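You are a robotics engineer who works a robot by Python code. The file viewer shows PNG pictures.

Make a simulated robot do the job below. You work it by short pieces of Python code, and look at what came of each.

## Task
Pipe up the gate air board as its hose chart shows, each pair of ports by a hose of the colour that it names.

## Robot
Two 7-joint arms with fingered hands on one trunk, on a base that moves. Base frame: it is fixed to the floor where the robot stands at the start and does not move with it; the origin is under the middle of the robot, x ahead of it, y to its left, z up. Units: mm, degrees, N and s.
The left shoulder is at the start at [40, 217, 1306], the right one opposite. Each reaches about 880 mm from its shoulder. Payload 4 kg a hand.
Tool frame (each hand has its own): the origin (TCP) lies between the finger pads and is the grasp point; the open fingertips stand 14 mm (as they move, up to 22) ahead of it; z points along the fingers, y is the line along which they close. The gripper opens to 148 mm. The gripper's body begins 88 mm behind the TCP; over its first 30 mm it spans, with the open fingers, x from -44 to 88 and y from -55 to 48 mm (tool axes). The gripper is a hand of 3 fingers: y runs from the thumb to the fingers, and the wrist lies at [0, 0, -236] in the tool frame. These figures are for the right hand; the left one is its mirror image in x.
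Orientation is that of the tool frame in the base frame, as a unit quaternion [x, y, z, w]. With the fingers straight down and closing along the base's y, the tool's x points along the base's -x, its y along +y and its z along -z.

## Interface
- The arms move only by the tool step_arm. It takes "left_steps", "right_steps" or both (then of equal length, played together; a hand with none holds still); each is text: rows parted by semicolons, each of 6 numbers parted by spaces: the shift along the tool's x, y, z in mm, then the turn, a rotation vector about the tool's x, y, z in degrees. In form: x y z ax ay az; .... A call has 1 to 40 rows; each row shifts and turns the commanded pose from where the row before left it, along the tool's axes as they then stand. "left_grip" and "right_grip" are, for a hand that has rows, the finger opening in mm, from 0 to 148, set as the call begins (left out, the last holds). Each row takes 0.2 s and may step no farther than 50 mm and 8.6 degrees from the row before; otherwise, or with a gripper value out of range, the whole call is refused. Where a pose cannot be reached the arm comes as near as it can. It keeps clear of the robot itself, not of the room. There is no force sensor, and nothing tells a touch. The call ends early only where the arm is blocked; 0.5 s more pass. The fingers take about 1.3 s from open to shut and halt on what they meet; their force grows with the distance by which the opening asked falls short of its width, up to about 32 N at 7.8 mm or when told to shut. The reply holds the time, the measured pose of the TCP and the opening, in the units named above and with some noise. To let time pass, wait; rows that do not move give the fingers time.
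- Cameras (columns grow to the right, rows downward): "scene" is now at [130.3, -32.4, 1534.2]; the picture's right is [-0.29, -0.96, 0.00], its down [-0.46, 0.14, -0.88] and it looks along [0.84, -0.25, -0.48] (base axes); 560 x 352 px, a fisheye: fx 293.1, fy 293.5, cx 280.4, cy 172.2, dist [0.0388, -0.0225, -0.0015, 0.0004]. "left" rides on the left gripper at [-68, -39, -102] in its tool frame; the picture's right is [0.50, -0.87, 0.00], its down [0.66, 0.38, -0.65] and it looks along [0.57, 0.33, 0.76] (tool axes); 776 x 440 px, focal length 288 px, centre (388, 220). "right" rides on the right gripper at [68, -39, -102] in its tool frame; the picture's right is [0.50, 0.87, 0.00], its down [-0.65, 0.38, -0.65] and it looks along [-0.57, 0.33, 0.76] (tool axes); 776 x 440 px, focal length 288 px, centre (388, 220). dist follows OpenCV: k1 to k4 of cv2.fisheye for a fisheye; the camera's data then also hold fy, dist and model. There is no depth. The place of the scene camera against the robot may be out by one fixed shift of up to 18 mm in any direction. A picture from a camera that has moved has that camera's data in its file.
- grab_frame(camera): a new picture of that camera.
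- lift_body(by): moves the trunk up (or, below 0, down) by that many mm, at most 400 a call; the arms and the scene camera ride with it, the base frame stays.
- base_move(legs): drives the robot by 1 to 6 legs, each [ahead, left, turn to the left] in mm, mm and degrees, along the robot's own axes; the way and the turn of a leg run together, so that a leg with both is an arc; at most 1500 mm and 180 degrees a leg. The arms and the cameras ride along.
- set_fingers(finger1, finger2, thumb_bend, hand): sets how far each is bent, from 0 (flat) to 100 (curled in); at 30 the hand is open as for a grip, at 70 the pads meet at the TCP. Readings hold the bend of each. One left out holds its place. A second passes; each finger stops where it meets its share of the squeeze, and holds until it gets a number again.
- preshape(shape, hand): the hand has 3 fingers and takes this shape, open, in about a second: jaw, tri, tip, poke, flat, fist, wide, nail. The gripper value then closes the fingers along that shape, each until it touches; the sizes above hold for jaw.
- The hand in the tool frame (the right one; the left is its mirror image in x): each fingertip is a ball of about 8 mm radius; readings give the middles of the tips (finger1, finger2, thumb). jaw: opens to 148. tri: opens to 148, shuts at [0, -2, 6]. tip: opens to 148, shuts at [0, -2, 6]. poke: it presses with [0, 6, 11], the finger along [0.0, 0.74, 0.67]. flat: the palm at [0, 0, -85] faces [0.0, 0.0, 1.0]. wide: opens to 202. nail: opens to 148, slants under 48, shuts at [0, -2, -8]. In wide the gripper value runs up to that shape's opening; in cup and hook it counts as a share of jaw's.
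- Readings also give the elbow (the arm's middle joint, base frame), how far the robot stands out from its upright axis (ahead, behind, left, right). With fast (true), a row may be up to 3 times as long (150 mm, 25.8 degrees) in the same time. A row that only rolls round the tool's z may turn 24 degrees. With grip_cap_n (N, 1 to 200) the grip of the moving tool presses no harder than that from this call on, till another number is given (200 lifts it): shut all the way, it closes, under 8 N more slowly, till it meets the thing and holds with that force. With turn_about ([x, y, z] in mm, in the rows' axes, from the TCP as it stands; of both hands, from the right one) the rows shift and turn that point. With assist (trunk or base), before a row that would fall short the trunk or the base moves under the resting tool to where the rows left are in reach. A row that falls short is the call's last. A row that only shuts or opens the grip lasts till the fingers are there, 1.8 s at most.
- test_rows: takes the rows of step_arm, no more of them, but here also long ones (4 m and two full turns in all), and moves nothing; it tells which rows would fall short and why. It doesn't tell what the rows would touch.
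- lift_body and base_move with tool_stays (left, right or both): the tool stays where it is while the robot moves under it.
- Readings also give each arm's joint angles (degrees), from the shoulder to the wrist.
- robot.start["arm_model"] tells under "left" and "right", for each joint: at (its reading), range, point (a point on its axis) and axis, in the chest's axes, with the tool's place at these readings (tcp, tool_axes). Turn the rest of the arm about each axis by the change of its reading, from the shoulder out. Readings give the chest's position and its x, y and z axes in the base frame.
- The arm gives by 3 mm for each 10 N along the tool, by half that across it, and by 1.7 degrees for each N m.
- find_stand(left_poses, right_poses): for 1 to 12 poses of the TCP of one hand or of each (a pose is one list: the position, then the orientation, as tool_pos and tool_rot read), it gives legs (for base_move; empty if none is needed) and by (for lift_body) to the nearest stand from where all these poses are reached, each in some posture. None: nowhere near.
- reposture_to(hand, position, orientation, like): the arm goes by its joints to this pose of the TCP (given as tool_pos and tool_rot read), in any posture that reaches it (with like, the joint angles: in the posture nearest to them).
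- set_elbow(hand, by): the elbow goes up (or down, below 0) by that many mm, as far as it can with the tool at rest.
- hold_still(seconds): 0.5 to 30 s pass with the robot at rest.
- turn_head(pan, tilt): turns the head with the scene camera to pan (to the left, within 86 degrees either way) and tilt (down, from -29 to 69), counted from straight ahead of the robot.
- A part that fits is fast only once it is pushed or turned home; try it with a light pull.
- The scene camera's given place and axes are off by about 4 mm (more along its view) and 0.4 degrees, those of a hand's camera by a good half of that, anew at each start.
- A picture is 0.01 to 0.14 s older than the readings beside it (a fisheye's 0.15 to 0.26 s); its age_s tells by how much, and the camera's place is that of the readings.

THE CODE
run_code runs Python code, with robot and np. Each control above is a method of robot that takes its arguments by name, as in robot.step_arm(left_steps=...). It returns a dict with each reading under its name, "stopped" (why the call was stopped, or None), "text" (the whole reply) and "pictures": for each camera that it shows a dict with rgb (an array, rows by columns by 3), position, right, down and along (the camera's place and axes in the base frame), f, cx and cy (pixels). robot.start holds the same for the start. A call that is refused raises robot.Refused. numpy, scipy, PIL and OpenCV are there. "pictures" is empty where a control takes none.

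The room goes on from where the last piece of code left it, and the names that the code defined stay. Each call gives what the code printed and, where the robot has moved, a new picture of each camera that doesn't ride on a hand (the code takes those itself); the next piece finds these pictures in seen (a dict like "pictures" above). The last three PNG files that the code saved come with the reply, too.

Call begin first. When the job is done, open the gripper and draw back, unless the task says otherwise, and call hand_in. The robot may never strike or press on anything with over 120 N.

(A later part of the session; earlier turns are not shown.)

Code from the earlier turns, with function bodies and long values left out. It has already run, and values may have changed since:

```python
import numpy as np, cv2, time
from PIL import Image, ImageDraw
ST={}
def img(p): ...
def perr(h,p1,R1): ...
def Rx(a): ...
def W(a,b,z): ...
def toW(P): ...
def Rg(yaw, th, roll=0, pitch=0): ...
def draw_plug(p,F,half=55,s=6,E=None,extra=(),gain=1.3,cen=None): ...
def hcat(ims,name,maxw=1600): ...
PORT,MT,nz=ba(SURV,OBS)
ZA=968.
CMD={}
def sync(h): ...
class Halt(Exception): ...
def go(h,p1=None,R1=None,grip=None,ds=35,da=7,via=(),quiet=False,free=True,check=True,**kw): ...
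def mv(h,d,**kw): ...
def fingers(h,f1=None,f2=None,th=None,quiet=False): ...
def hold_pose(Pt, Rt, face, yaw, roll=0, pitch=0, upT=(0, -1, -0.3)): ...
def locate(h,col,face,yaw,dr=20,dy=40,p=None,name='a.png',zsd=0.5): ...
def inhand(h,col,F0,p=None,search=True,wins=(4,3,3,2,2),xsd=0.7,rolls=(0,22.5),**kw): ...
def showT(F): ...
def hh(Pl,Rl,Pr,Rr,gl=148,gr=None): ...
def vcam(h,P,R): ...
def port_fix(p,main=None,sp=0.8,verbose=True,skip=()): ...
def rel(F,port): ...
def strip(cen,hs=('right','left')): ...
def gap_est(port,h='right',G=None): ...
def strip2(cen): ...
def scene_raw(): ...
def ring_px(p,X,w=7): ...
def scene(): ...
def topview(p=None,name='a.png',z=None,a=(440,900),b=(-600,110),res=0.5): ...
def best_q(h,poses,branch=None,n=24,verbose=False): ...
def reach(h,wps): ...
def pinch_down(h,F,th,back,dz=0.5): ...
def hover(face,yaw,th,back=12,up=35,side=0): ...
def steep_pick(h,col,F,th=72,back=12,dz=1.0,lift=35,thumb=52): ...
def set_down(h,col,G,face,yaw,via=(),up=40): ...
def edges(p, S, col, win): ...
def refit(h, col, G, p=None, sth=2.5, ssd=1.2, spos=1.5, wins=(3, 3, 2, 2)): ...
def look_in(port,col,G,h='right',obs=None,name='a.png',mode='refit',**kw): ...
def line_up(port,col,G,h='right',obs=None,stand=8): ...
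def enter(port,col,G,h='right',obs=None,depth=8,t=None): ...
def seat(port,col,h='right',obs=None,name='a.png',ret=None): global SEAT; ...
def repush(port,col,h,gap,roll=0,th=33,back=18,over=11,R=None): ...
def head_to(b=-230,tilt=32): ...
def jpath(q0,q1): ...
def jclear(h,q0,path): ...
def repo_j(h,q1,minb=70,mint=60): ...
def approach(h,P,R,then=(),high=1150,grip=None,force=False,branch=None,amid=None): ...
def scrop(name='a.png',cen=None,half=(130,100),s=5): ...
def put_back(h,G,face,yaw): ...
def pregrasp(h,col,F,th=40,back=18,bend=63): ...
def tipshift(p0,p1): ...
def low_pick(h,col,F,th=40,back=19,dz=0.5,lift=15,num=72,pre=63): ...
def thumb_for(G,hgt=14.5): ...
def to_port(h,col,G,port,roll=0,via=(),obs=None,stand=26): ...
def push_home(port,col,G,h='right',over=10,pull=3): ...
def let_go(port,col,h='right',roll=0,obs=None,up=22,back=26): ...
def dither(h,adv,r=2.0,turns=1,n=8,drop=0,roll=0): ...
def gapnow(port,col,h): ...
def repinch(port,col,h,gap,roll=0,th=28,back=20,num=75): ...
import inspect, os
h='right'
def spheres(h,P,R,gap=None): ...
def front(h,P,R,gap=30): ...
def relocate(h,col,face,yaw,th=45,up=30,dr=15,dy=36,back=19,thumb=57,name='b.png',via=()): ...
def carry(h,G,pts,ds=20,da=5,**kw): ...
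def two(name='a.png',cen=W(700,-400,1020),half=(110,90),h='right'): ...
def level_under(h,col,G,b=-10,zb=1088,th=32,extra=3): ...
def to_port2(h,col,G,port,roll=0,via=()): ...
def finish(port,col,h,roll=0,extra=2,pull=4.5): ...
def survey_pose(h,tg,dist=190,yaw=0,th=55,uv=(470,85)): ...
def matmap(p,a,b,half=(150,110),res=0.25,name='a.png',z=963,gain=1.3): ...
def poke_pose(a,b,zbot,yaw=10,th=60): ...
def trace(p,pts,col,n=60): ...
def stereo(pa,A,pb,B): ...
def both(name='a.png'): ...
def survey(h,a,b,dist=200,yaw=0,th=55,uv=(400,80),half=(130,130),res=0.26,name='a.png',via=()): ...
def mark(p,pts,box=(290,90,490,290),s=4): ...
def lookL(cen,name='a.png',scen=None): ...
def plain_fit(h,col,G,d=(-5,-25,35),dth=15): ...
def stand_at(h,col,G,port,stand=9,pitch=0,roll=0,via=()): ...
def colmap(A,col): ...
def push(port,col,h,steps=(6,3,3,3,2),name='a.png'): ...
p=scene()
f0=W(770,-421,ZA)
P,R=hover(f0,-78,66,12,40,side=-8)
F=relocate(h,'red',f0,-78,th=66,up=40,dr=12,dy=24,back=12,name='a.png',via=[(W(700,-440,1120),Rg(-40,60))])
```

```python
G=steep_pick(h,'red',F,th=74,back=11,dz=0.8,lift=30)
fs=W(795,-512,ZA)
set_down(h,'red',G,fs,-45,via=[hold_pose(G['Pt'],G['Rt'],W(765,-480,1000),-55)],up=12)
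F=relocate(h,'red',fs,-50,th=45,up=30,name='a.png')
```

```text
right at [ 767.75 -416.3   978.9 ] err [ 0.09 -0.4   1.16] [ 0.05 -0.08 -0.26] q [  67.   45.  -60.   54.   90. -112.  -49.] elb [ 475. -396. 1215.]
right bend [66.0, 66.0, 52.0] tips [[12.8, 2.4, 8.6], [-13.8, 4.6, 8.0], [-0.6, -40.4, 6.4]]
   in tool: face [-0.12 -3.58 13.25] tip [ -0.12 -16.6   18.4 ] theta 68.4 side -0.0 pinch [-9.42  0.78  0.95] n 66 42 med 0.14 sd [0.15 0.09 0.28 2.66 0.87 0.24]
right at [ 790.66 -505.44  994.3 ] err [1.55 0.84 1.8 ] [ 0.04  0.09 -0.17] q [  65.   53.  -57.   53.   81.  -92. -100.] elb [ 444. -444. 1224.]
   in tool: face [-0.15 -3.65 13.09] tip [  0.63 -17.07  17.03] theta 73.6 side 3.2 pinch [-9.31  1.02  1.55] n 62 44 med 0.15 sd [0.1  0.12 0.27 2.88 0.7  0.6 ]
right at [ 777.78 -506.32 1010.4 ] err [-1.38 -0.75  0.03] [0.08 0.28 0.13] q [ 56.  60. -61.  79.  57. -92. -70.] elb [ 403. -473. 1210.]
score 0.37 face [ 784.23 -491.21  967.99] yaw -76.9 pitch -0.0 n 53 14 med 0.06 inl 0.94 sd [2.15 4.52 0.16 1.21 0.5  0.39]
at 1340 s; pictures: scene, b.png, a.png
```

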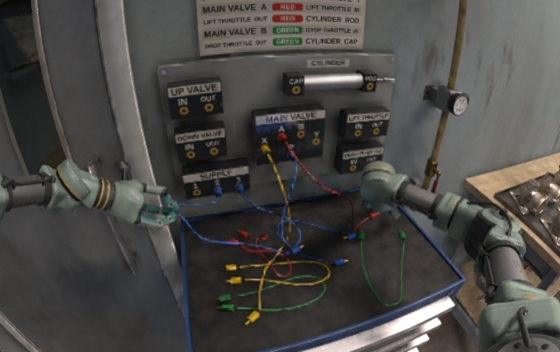

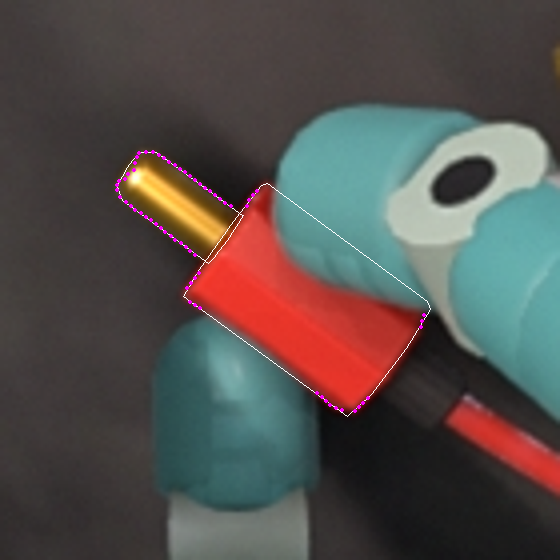

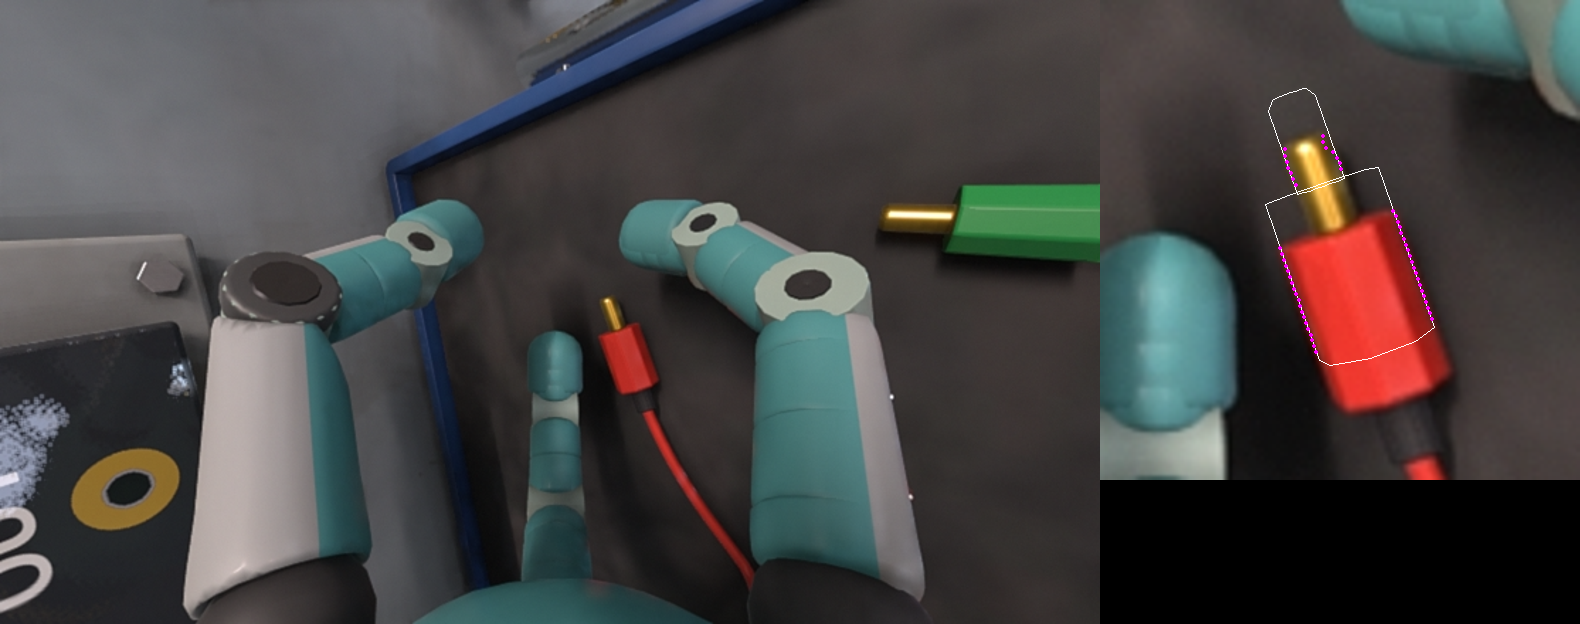

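```python
F=locate(h,'red',W(783,-484,ZA),-77,dr=8,dy=12,p=F['pic'],name=None)
F=relocate(h,'red',F['P'],F['yaw'],th=39,up=18,dr=15,dy=24,name='a.png')
```

```text
score 1.47 face [ 782.71 -484.59  967.96] yaw -76.9 pitch 0.2 n 92 34 med 0.07 inl 0.93 sd [0.09 0.09 0.16 1.13 0.47 0.32]
right at [ 771.5  -470.86  997.3 ] err [ 0.31 -0.45 -1.41] [-0.03 -0.16 -0.  ] q [  59.   43.  -61.   65.   59. -121.  -37.] elb [ 465. -391. 1177.]
score 1.36 face [ 782.88 -484.25  967.86] yaw -76.0 pitch -0.5 n 91 28 med 0.17 inl 0.95 sd [0.13 0.07 0.16 0.85 0.39 0.32]
at 1343 s; pictures: scene, a.png
```

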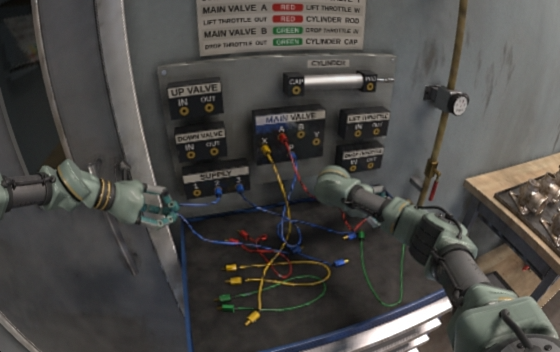

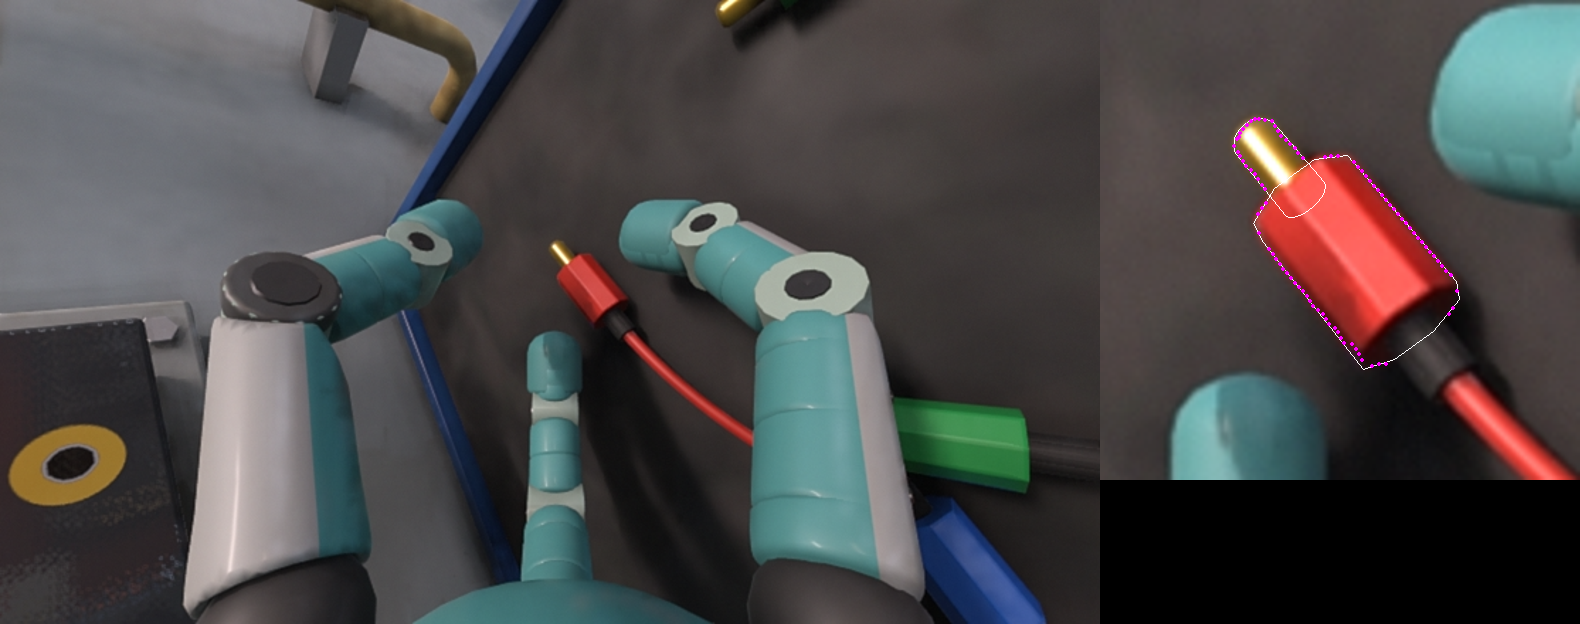

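```python
G=low_pick(h,'red',F,th=38,dz=0.0)
```

```text
score 1.43 face [ 782.55 -484.99  967.46] yaw -76.3 pitch -1.0 n 68 27 med 0.38 inl 0.76 sd [0.25 0.11 0.28 1.65 0.42 0.39]
right at [ 777.47 -468.38  980.1 ] err [-0.45 -0.49 -0.21] [ 0.03  0.05 -0.03] q [  59.   41.  -63.   60.   55. -116.  -39.] elb [ 466. -378. 1170.]
right bend [65.0, 66.0, 56.0] tips [[15.2, 6.2, 8.3], [-11.9, 3.9, 9.0], [0.3, -33.9, 5.8]]
   in tool: face [ 2.64 -4.74 24.31] tip [  3.34 -12.78  35.75] theta 35.1 side 2.8 pinch [-18.47  -0.23   0.98] n 58 25 med 0.13 sd [0.32 0.16 0.36 1.93 0.59 0.25]
at 1350 s; pictures: scene, b.png
```

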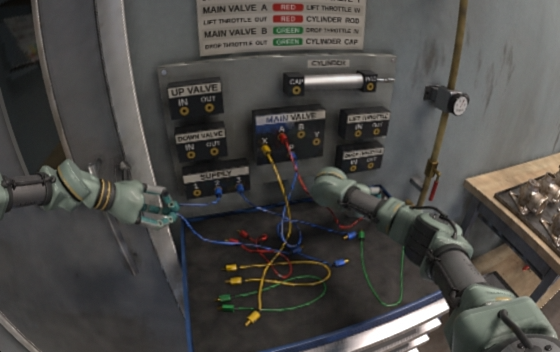

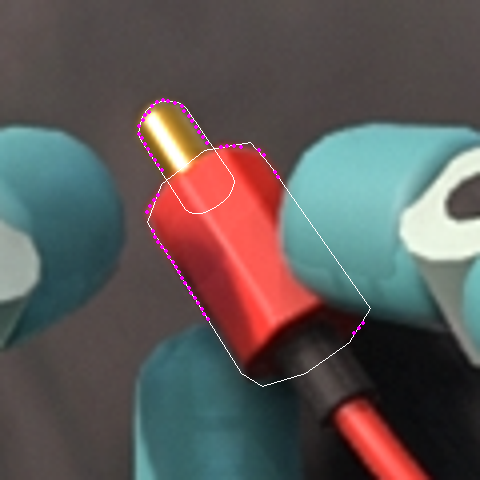

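```python
def arrive(h,col,G,port,via=(),roll=0,off=(0,0,0)):
    wps=[hold_pose(G['Pt'],G['Rt'],W(*p[:3]),p[3],p[4] if len(p)>4 else 0) for p in via]
    P,R=hold_pose(G['Pt'],G['Rt'],PORT[port]+W(-14-26,0,0)+W(*off),0,roll)
    t=reach(h,wps+[(P,R),(P+W(50,0,0)-W(*off),R)])
    if not t.startswith('every'): raise Halt(t)
    go(h,P,R,via=wps,ds=18,da=5)
    p,G1=inhand(h,col,(G['Pt'],G['Rt']),dp=4,dx=0,dth=15,dsd=5); showT(G1); print(ST[h+'_fingertips'])
    im=draw_plug(p,G1,55,5,G1['E'][0],gain=1.5)
    th=np.degrees(np.arctan2(-G1['Rt'][1,0],G1['Rt'][2,0]))
    if G1['n']<40 or G1['nstem']<15 or th>48:
        im.save('a.png'); print('!! check'); return G1
    G2=stand_at(h,col,G1,port,9,pitch=max(0,th-41),roll=roll)
    hcat([im]+G2['ims'],'a.png'); return G2
G2=arrive(h,'red',G,'LIN',via=[(770,-490,1040,-55),(760,-470,1140,-20),(765,-430,1200,0)])
```

```text
right at [ 784.73 -415.92 1224.8 ] err [-1.09 -0.58  0.17] [-0.24 -0.    0.22] q [  68.   77.  -54.   99.   80.  -66. -130.] elb [ 338. -534. 1288.]
   in tool: face [ 2.77 -5.7  23.34] tip [  3.8  -14.37  34.28] theta 38.4 side 4.2 pinch [-18.39  -0.24   0.56] n 66 27 med 0.09 sd [0.18 0.23 0.28 1.64 0.43 0.38]
[[15.2, 6.2, 8.3], [-12.0, 4.3, 8.9], [0.2, -22.8, 6.8]]
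right at [ 803.92 -415.2  1223.8 ] err [ 0.37  0.64 -0.75] [ 0.25  0.04 -0.18] q [  72.   73.  -55.   92.   86.  -70. -136.] elb [ 360. -522. 1292.]
   rings [('CAP', 9.97, 51), ('LIN', 9.75, 57), ('RIN', 10.25, 45), ('ROUT', 10.04, 60)] cam fix [0.17 0.33 0.46]
   tip-port [-8.52  0.95 -0.39] yaw -0.2 pitch 0.0
at 1357 s; pictures: scene, a.png
```

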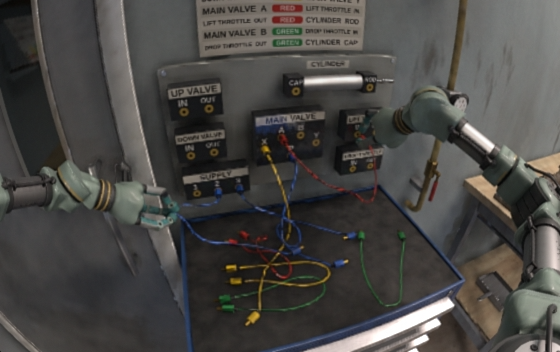

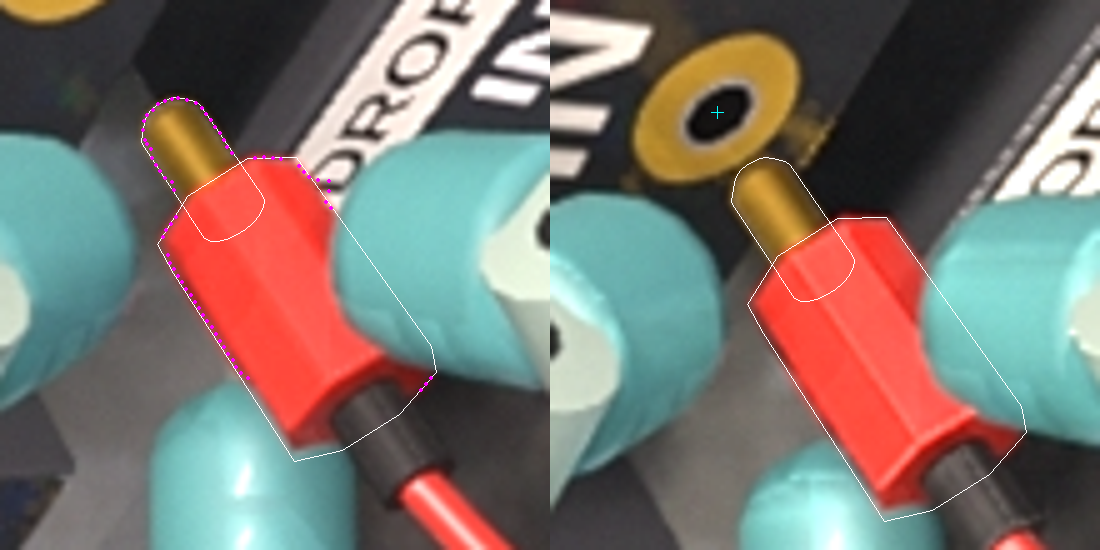

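```python
def insert(port,col,G2,h,depth=7,thumb=67.5):
    G3=enter(port,col,G2,h,depth=depth); G3['ims'][0].save('b.png')
    e=toW(perr(h,*CMD[h])[0])
    if G3['t'][0]<2.5 or e[0]<-4: print('!! not entered?'); return None
    fingers(h,th=thumb)
    return push(port,col,h)
g=insert('LIN','red',G2,h)
```

```text
right at [ 815.78 -414.82 1225.3 ] err [-3.37  1.84  0.51] [ 0.05  0.05 -0.21] q [  73.   70.  -55.   88.   86.  -70. -138.] elb [ 375. -516. 1286.]
   rings [('LIN', 9.57, 44), ('LOUT', 9.77, 60), ('ROUT', 10.2, 51)] cam fix [ 0.08 -0.08 -0.4 ]
   tip-port [ 4.86 -0.13  0.51] yaw -0.2 pitch -0.0
right bend [65.0, 66.0, 66.0] tips [[15.2, 6.6, 7.4], [-12.0, 4.3, 8.9], [0.6, -14.3, 6.0]]
  seat LIN right [-5.8  -0.16 -0.18] coarse 3.0 n 25 med 0.14 ['LOUT', 'ROUT']
     yield [-1.73  0.27  2.31] [[13.4, 7.7, 6.7], [-13.2, 6.0, 9.6], [0.6, -14.3, 6.0]]
  seat LIN right [-4.87 -0.12 -0.09] coarse 3.0 n 28 med 0.15 ['LOUT', 'ROUT']
     yield [-2.9   0.18  1.31] [[13.4, 7.7, 6.7], [-13.2, 6.0, 9.6], [0.6, -14.3, 6.0]]
  seat LIN right [-4.16  0.04 -0.04] coarse 3.0 n 23 med 0.17 ['LOUT', 'ROUT']
     yield [-3.71 -0.09  2.61] [[13.4, 7.7, 6.7], [-12.5, 8.5, 8.6], [0.2, -13.8, 6.5]]
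  seat LIN right [-3.25 -0.28 -0.18] coarse 0.0 n 24 med 0.20 ['LOUT']
     yield [-5.31 -1.63  2.81] [[14.1, 7.2, 7.1], [-13.2, 8.0, 10.4], [-0.4, -11.7, 5.8]]
  seat LIN right [-2.53  0.2   0.14] coarse 1.0 n 20 med 0.22 ['LOUT']
     yield [-5.76 -1.56  1.11] [[12.6, 5.0, 8.3], [-12.2, 6.8, 8.4], [0.2, -10.7, 5.7]]
gap 2.5316304347954777
at 1383 s; pictures: scene, b.png, a.png
```

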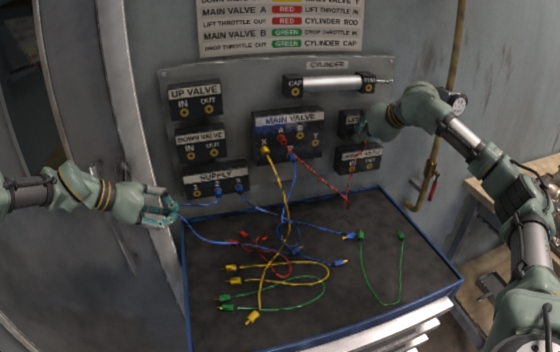

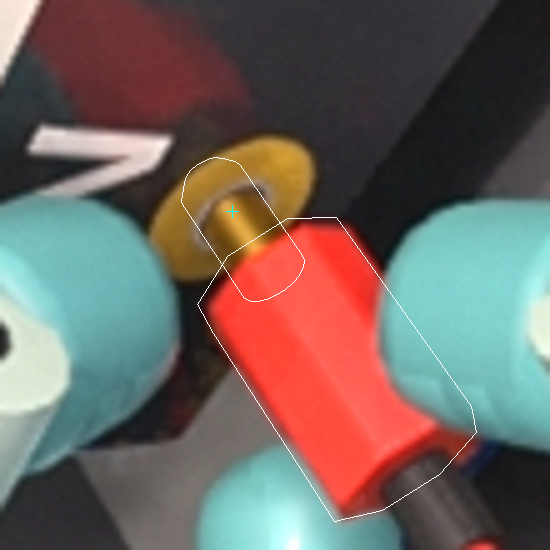

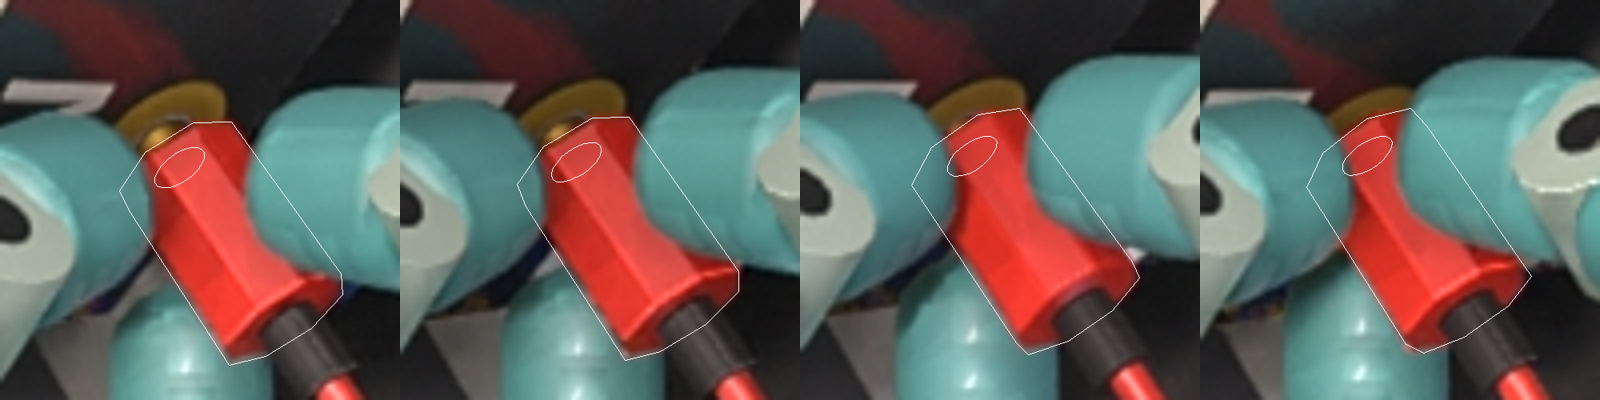

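```python
def regrip(port,col,h,roll=0,th=28,back=20):
    e=toW(perr(h,*CMD[h])[0])
    mv(h,(min(e[0],0),0,0),ds=3,free=False,quiet=True)
    fingers(h,61,61,64,quiet=True)
    u=Rx(roll)@np.array([0,0,1.])
    mv(h,np.array([-10,0,0])+10*u,ds=4,free=False,quiet=True)
    g,im=gapnow(port,col,h); print('free gap',g)
    if g is None or g>10: im.save('a.png'); raise Halt('plug not seen in the port')
    if g>1.3: repinch(port,col,h,g,roll=roll,th=th,back=back)
    return g
g=regrip('LIN','red',h)
if g>1.3: g=push('LIN','red',h,steps=(5,3,2,2))
```

```text
seat LIN right [-2.12 -0.05 -0.25] coarse 0.0 n 56 med 0.14 ['LOUT']
     yield [-0.45  0.72 -0.39] [[21.5, 9.7, 8.1], [-20.1, 10.0, 9.2], [-0.2, -22.7, 8.6]]
free gap 2.122769821786216
right bend [67.0, 68.0, 67.0] tips [[14.3, 4.7, 6.0], [-11.7, 4.2, 6.2], [-0.8, -15.5, 7.5]]
  seat LIN right [-1.78  0.38  0.07] coarse 0.0 n 27 med 0.10 ['Y', 'CAP', 'LOUT', 'ROUT']
     yield [-3.2  -0.13 -0.57] [[13.9, 8.3, 6.1], [-11.7, 7.7, 6.2], [-0.1, -9.7, 5.6]]
  seat LIN right [-0.48 -0.   -0.16] coarse 1.0 n 29 med 0.20 ['CAP', 'LOUT', 'ROUT']
     yield [-4.94  0.   -0.27] [[13.9, 8.3, 6.1], [-11.3, 7.8, 6.2], [-0.2, -8.7, 5.8]]
gap 0.4759986367441303
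at 1401 s; pictures: scene, a.png
```

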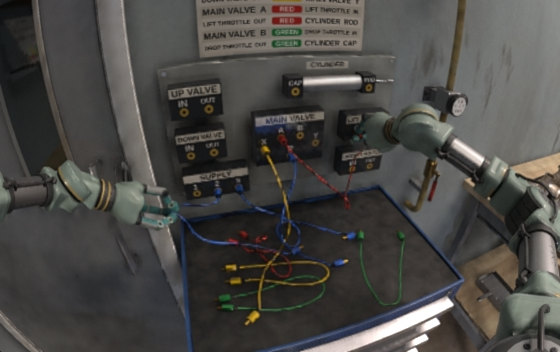

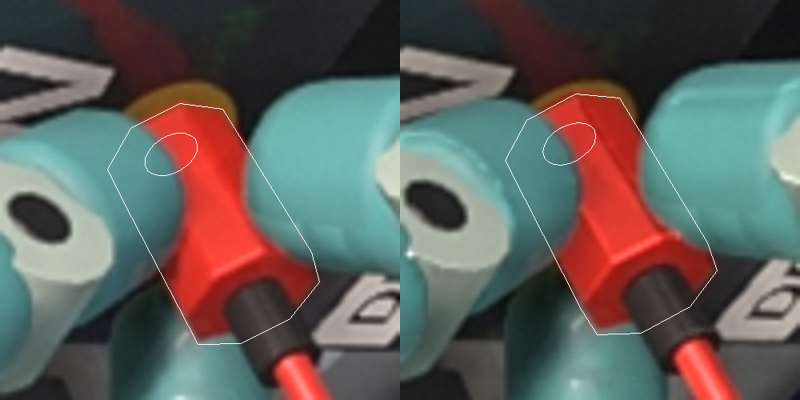

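```python
finish('LIN','red',h); os.rename('a.png','b.png')
mv(h,(-70,-20,20),ds=15,quiet=True)
go(h,W(640,-500,1200),Rg(0,40))
p=scene(); topview(p)
```

```text
push yield [-5.46  0.7  -0.07]
  seat LIN right [-0.73  0.18 -0.05] coarse 0.0 n 26 med 0.24 ['CAP', 'LOUT', 'ROUT']
     yield [ 2.56  1.35 -0.47] [[13.9, 5.9, 6.6], [-11.0, 6.4, 6.8], [-0.2, -9.6, 6.2]]
  gap under pull 0.732580914895184
  seat LIN right [-0.91  0.01 -0.13] coarse 0.0 n 64 med 0.19 ['Y', 'CAP', 'LOUT', 'ROUT']
right at [ 638.05 -499.34 1198.4 ] err [-1.95  0.66 -1.6 ] [-0.08 -0.17  0.11] q [  61.  105.  -59.  114.   87.  -51. -135.] elb [ 184. -568. 1351.]
at 1413 s; pictures: scene, b.png, a.png
```

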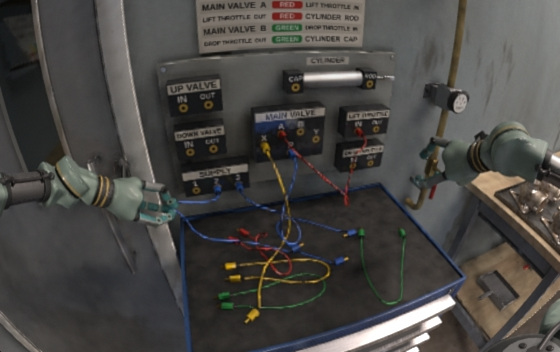

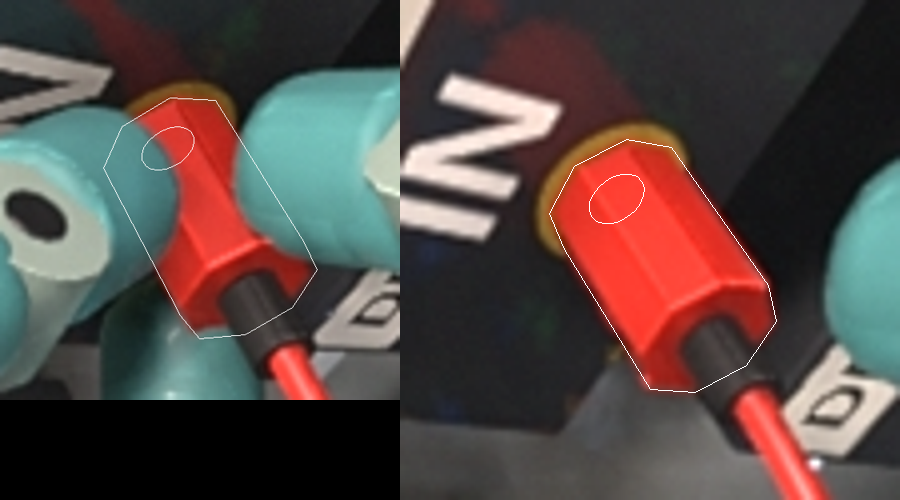

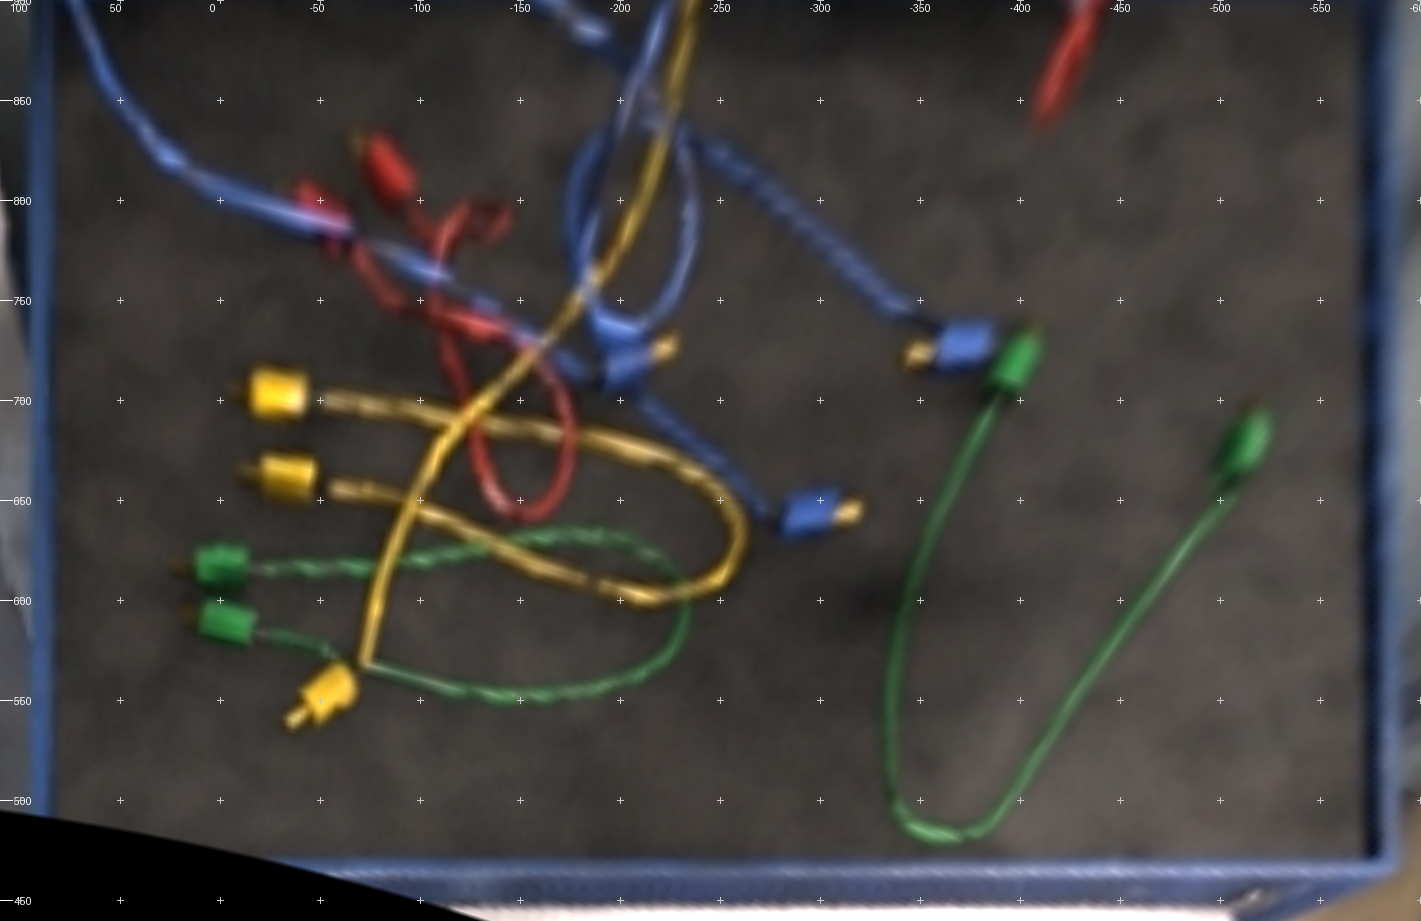

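```python
f0=W(692,-516,ZA)
P,R=hover(f0,-20,38,19,0); print(reach(h,[(P+[0,0,30],R),(P,R)])[:150])
F=relocate(h,'green',f0,-20,th=40,up=26,dr=12,dy=24,name='a.png')
if F['score']>1.1 and F['n']>60: G=low_pick(h,'green',F,th=36,dz=0.0)
```

```text
every row is in reach
right fingertips at the last pose, as now bent (base frame): [[761.0, -381.0, 965.0], [768.0, -326.0, 965.0], [795.0, -358.0, 10
right at [ 672.73 -519.1  1007.  ] err [-1.3  -1.12  0.33] [0.17 0.02 0.06] q [ 51.  89. -78. 108.  36. -52. -79.] elb [ 270. -562. 1284.]
score 1.53 face [ 683.73 -511.34  967.79] yaw -12.2 pitch -0.3 n 87 27 med 0.15 inl 0.87 sd [0.14 0.1  0.16 0.98 0.43 0.36]
score 1.55 face [ 683.21 -512.8   967.43] yaw -11.2 pitch -0.7 n 67 26 med 0.27 inl 0.82 sd [0.23 0.19 0.29 1.69 0.41 0.36]
right at [ 666.61 -508.24  981.2 ] err [0.15 0.77 0.61] [-0.29  0.25 -0.15] q [ 46.  89. -81. 106.  14. -40. -71.] elb [ 269. -560. 1284.]
right bend [68.0, 64.0, 56.0] tips [[9.9, 2.0, 6.6], [-17.2, 5.8, 8.6], [0.1, -33.5, 6.3]]
   in tool: face [-3.27 -4.43 24.49] tip [ -3.15 -12.49  35.93] theta 35.2 side 0.5 pinch [-18.79  -0.3    2.55] n 50 20 med 0.10 sd [0.24 0.2  0.33 2.8  0.54 0.39]
at 1424 s; pictures: scene, a.png, b.png
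```

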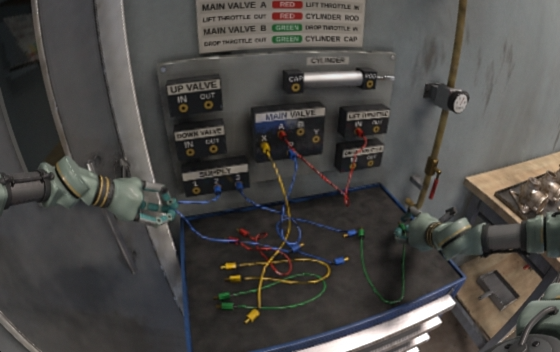

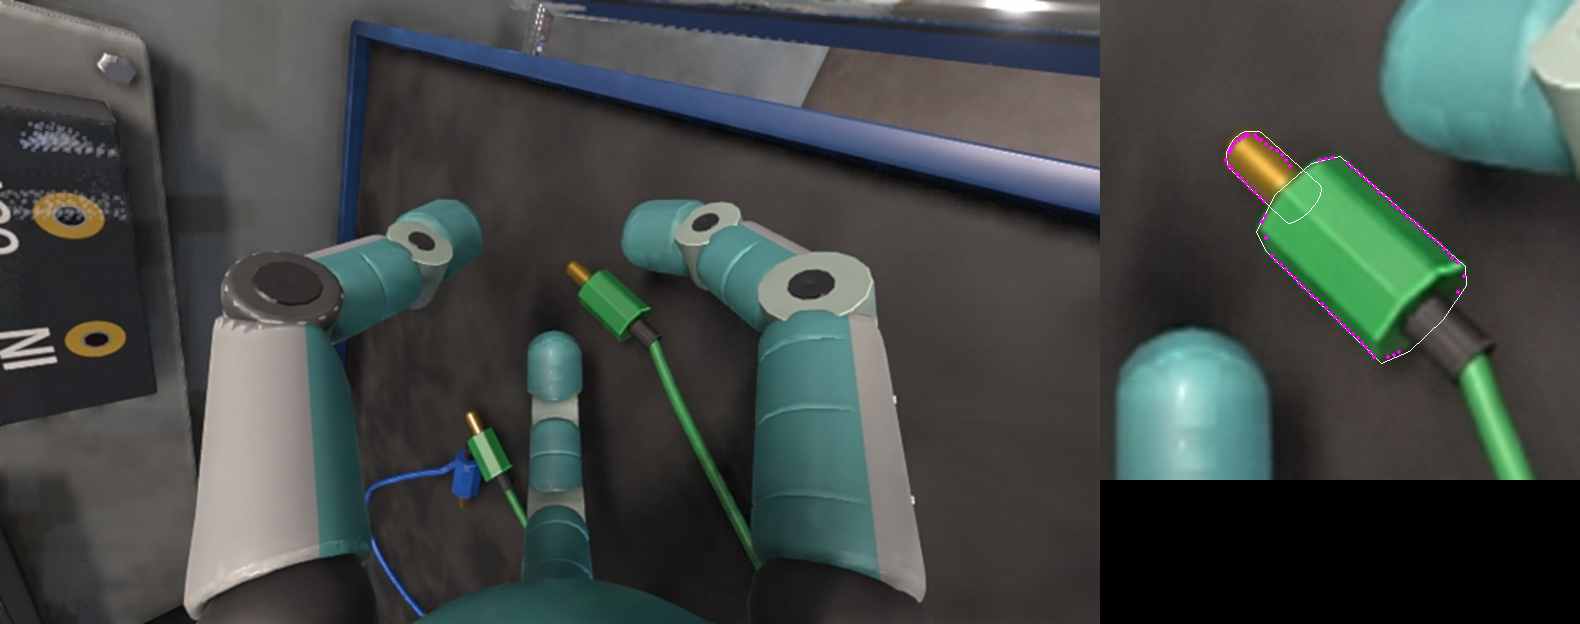

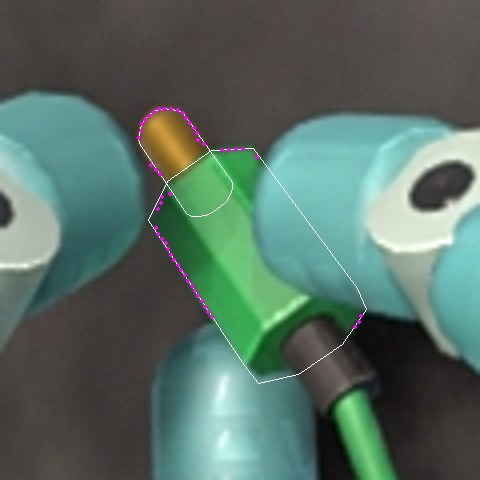

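```python
G2=arrive(h,'green',G,'RIN',via=[(730,-505,1040,-5),(800,-485,1104,0)])
```

```text
right at [ 786.22 -420.34 1115.3 ] err [ 0.23 -0.21  0.51] [-0.12 -0.16 -0.07] q [  66.   78.  -71.   99.   59.  -49. -118.] elb [ 333. -534. 1274.]
   in tool: face [-3.5  -3.97 25.38] tip [ -3.58 -11.79  36.99] theta 33.9 side -0.4 pinch [-19.33  -0.61   2.98] n 53 23 med 0.13 sd [0.18 0.23 0.26 2.09 0.45 0.43]
[[10.0, 3.2, 6.8], [-17.0, 5.4, 8.5], [-0.5, -22.9, 6.5]]
right at [ 801.72 -420.14 1114.8 ] err [-0.51 -0.19 -0.39] [-0.1   0.18  0.06] q [  66.   76.  -70.   96.   58.  -48. -119.] elb [ 348. -527. 1269.]
   rings [('B', 9.93, 57), ('RIN', 9.7, 42), ('ROUT', 9.71, 60)] cam fix [-0.06 -0.18  0.72]
   tip-port [-8.85  0.6  -0.6 ] yaw 0.1 pitch -0.1
at 1430 s; pictures: scene, a.png
```

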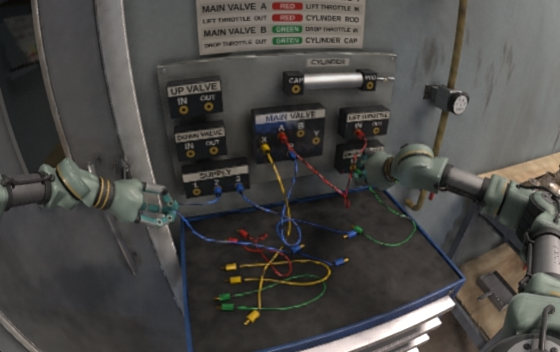

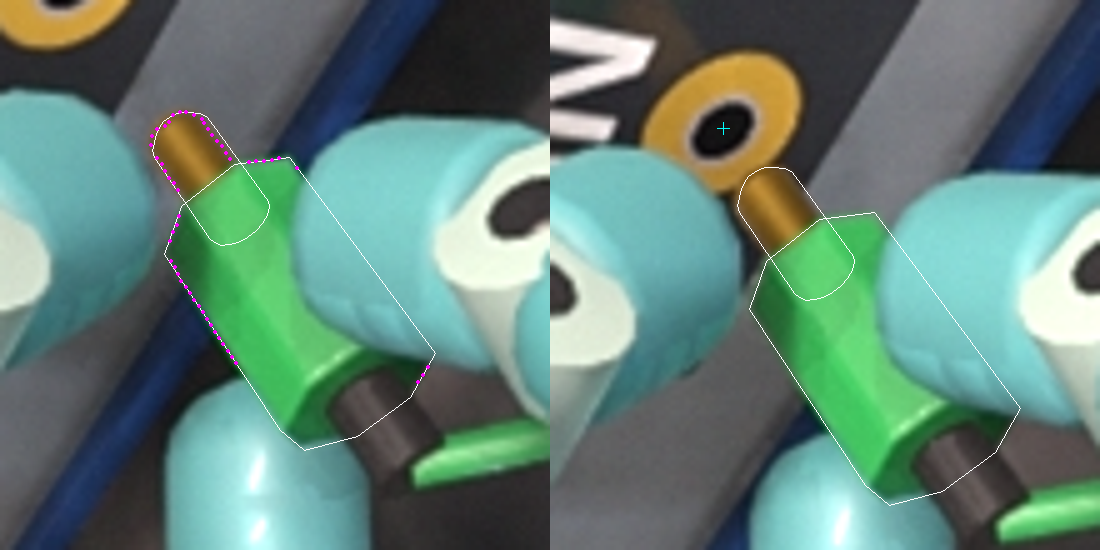

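```python
def push(port,col,h,steps=(6,3,3,2),name='a.png'):
    ims=[]; tips=np.array(ST[h+'_fingertips']); x0=(tips[0][0]+tips[1][0])/2
    for adv in steps:
        dither(h,adv,r=2,turns=2); g,im=gapnow(port,col,h); ims.append(im)
        tips=np.array(ST[h+'_fingertips']); xm=(tips[0][0]+tips[1][0])/2-x0
        if g is not None and g<1.3: break
        if abs(tips[0][0]-tips[1][0])<23.5: print('  !! pinch slipping'); break
        if abs(xm)>1.5:
            go(h,CMD[h][0]+CMD[h][1][:,0]*np.clip(xm,-2,2)*0.7,None,free=False,quiet=True)
    hcat(ims[-4:],name); print('gap',g); return g
def insert(port,col,G2,h,depth=7,thumb=67.5,roll=0):
    G3=enter(port,col,G2,h,depth=depth); G3['ims'][0].save('b.png')
    e=toW(perr(h,*CMD[h])[0])
    if G3['t'][0]<2.5 or e[0]<-4.2: print('!! not entered?'); return None
    fingers(h,th=thumb)
    g=push(port,col,h,(6,3,3),name='c.png')
    if g is None or g>8.5: print('!! check'); return g
    if g>1.3:
        g=regrip(port,col,h,roll)
        if g>1.3: g=push(port,col,h,steps=(min(6,g+3),3,2,2),name='c.png')
        else: repinch(port,col,h,g,roll=roll,back=20); dither(h,3,r=1.5,turns=1)
    if g is not None and g<1.3: finish(port,col,h,roll)
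    return g
g=insert('RIN','green',G2,h)
```

```text
right at [ 815.37 -421.38 1116.3 ] err [-2.61 -0.79  0.58] [-0.08  0.14  0.05] q [  67.   73.  -70.   92.   59.  -48. -122.] elb [ 356. -524. 1268.]
   rings [('B', 9.96, 56), ('ROUT', 9.72, 60)] cam fix [ 0.02 -0.22  0.42]
   tip-port [ 5.28 -0.92  0.48] yaw 0.3 pitch -0.3
right bend [68.0, 64.0, 67.0] tips [[11.3, 2.9, 7.0], [-16.2, 6.6, 9.3], [0.2, -13.7, 6.3]]
     yield [-1.69 -0.97 -0.42] [[10.6, 3.5, 7.1], [-16.2, 8.1, 9.0], [0.0, -13.1, 6.3]]
  seat RIN right [-4.46 -0.1  -0.11] coarse 11.0 n 16 med 0.19 ['B', 'ROUT']
     yield [-3.16 -0.07  0.68] [[10.0, 5.3, 6.6], [-16.2, 8.1, 9.0], [0.0, -13.1, 6.3]]
  seat RIN right [-3.71 -0.16 -0.17] coarse 8.0 n 17 med 0.11 ['B', 'Y', 'ROUT']
     yield [-2.61 -1.16  0.48] [[10.0, 5.3, 6.6], [-17.5, 7.5, 9.2], [0.0, -13.1, 6.3]]
gap 3.7095894388449255
  seat RIN right [-3.69 -0.04 -0.2 ] coarse 0.0 n 66 med 0.09 ['B', 'ROUT']
     yield [ 0.78 -2.11 -0.72] [[20.2, 12.0, 6.3], [-22.3, 12.0, 6.2], [0.1, -18.6, 6.5]]
free gap 3.6861145207072483
right bend [67.0, 68.0, 62.0] tips [[14.0, 5.3, 5.0], [-12.4, 3.9, 5.4], [0.2, -22.8, 6.2]]
  seat RIN right [0.26 0.54 0.13] coarse 12.0 n 24 med 0.14 ['Y', 'ROUT']
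     yield [-3.74 -0.32 -0.18] [[13.3, 5.9, 5.7], [-12.6, 5.5, 4.8], [0.1, -14.2, 3.1]]
gap -0.2624936777673722
  push yield [-4.94 -0.9  -2.48]
  seat RIN right [-0.29  0.37  0.22] coarse 12.0 n 23 med 0.16 ['Y', 'ROUT']
     yield [ 4.59  0.13 -1.48] [[14.8, 5.5, 5.4], [-12.8, 4.1, 5.9], [0.1, -14.1, 4.5]]
  gap under pull 0.29168209448920784
  seat RIN right [-1.09 -0.13 -0.27] coarse 0.0 n 61 med 0.12 ['B', 'ROUT']
at 1470 s; pictures: scene, b.png, c.png, a.png
```

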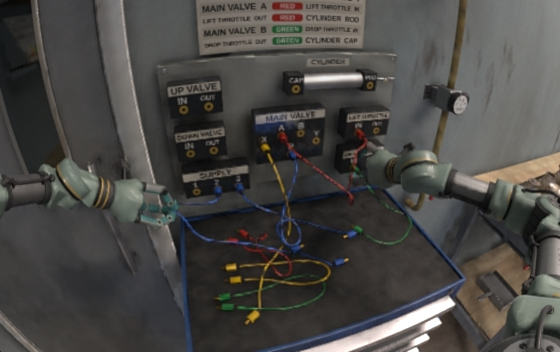

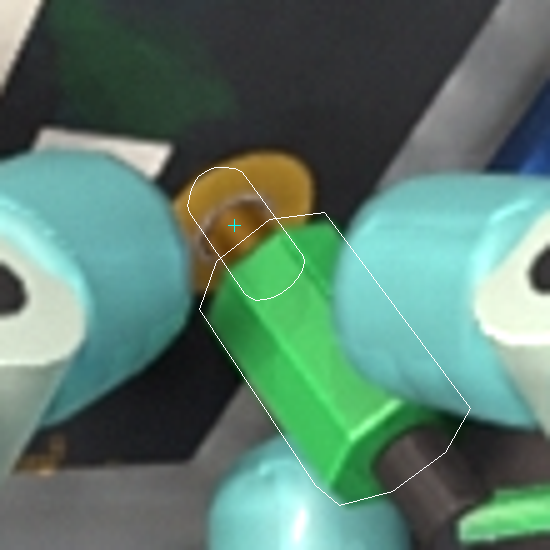

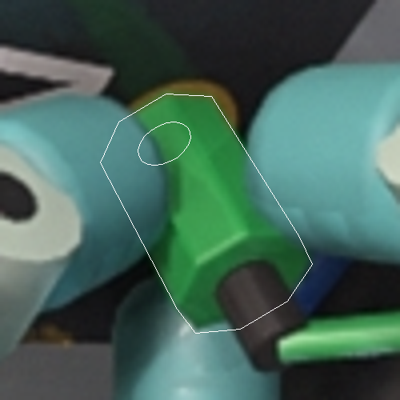

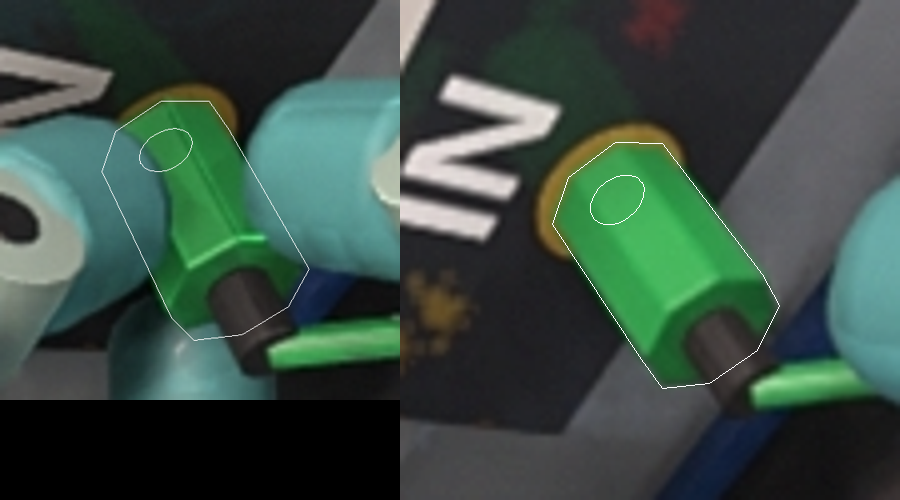

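```python
mv(h,(-70,-20,20),ds=15,quiet=True)
go(h,W(610,-380,1200),Rg(10,50))
f0=W(543,-42,ZA)
P,R=hover(f0,128,66,12,40,side=-8)
Pl,Rl=hover(W(512,-20,ZA),125,38,19,0)
fingers(h,58,58,55,quiet=True)
approach(h,P,R,then=[(P-[0,0,40],R),(Pl,Rl)],branch=1)
F=locate(h,'yellow',f0,128,dr=14,dy=24,name=None)
hcat([img(F['pic']).resize((1100,624),Image.BICUBIC),draw_plug(F['pic'],F,60,4,F['E'][0])],'a.png')
```

```text
right at [ 608.95 -378.55 1201.2 ] err [-1.05  1.45  1.2 ] [ 0.18 -0.14  0.05] q [  68.   96.  -52.  127.  101.  -79. -122.] elb [ 234. -569. 1325.]
  repost: right hand would fall short: row 10, 11 (row 10: joint 6, 7 at its end (1 is at the shoulder); short by 10.0 mm and 10.0 degrees; another po
    23 [ 99.  40. -82. 101. -95. 107. -88.]
    2 [  86.   37.  -63.  101. -112.  124.  -92.]
    1 [ 136.   27. -142.  101.  -42.   68. -106.]
    0 [ 137.   25. -145.  101.  -38.   67. -108.]
  joint path 5 {'board': 108.4, 'table': 213.1}
  now [98.9, 40.2, -81.7, 102.4, -94.9, 106.2, -86.6]
right at [ 551.38  -39.46 1018.  ] err [-0.35  0.72 -0.16] [ 0.03 -0.09  0.28] q [  80.   41.  -87.  105. -105.   88.  -84.] elb [ 495. -372. 1251.]
score 1.55 face [544.88 -45.54 968.  ] yaw 126.5 pitch -0.2 n 85 33 med 0.07 inl 0.99 sd [0.08 0.08 0.16 1.66 0.48 0.28]
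at 1490 s; pictures: scene, a.png
```

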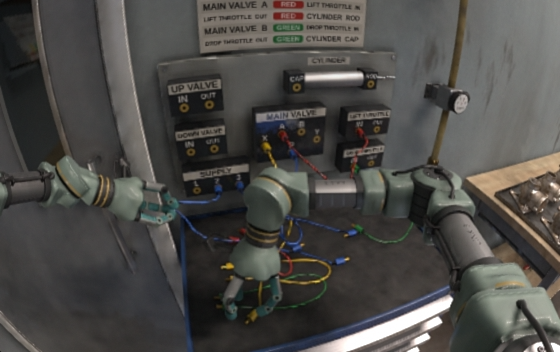

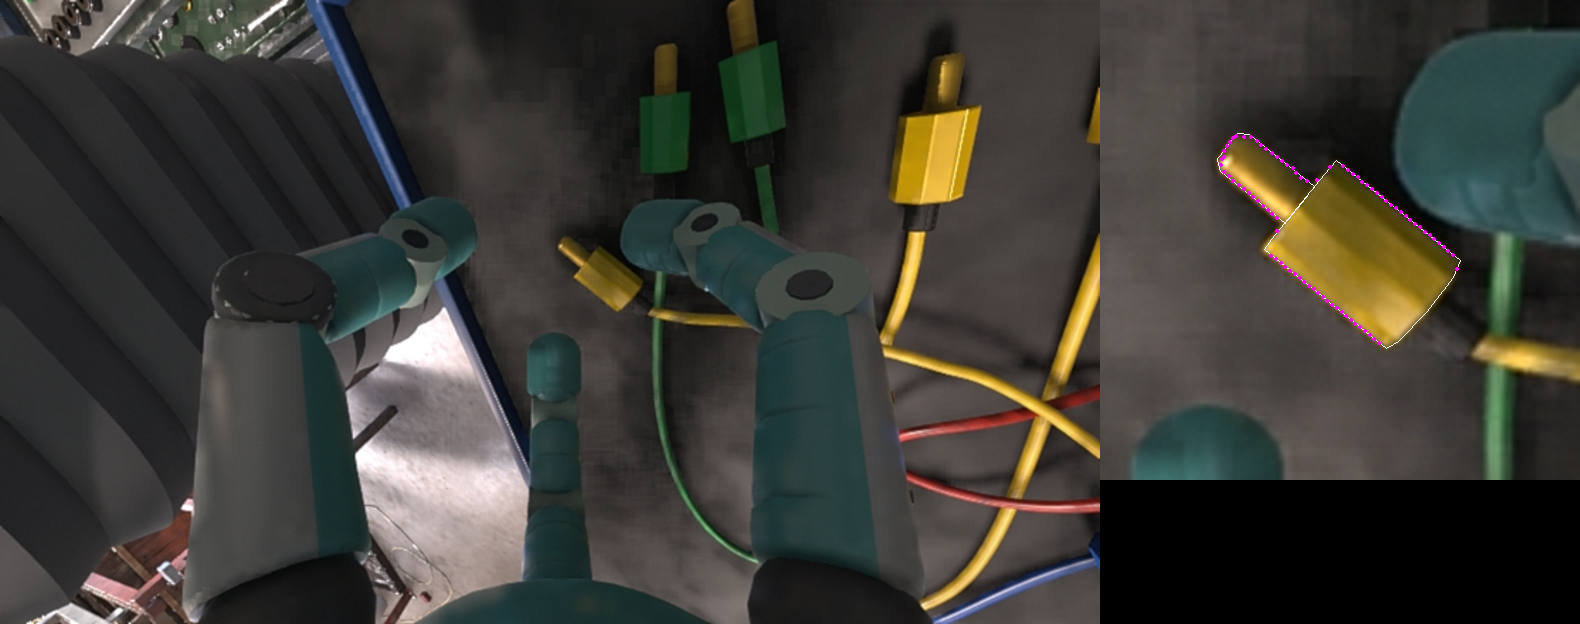

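```python
G=steep_pick(h,'yellow',F,th=72,back=9,dz=1.0,lift=22)
fs=W(505,-25,ZA)
set_down(h,'yellow',G,fs,128,up=12)
F=relocate(h,'yellow',fs,130,th=42,up=24,dr=22,name='a.png')
```

```text
right at [545.24 -45.08 978.7 ] err [0.4  0.39 0.44] [ 0.08 -0.05 -0.05] q [  78.   41.  -91.  108. -113.   86.  -76.] elb [ 499. -369. 1241.]
right bend [66.0, 66.0, 52.0] tips [[13.8, 5.7, 7.0], [-14.3, 5.3, 6.7], [0.0, -40.4, 6.2]]
   in tool: face [-0.77  1.15 11.86] tip [ -1.93 -11.68  17.32] theta 66.9 side -4.8 pinch [-6.68 -0.01  2.45] n 79 44 med 0.16 sd [0.12 0.14 0.3  1.73 0.71 0.21]
right at [508.53 -27.54 995.2 ] err [ 0.85 -0.03  2.34] [0.19 0.21 0.1 ] q [  75.   42.  -88.  115. -112.   84.  -67.] elb [ 489. -376. 1229.]
   in tool: face [-0.67  0.96 11.61] tip [ -1.36 -12.17  16.41] theta 69.9 side -2.8 pinch [-6.61 -0.15  2.5 ] n 85 42 med 0.23 sd [0.14 0.14 0.32 1.67 0.88 0.26]
right at [ 522.04  -33.66 1003.3 ] err [ 0.78 -1.73 -1.26] [ 0.4  -0.16 -0.09] q [  66.   45.  -80.   97.  -85.   84. -103.] elb [ 468. -397. 1200.]
score 1.03 face [529.51 -44.37 967.92] yaw 173.7 pitch -0.6 n 96 27 med 0.11 inl 0.97 sd [0.1  0.05 0.16 0.82 0.41 0.15]
at 1504 s; pictures: scene, b.png, a.png
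```

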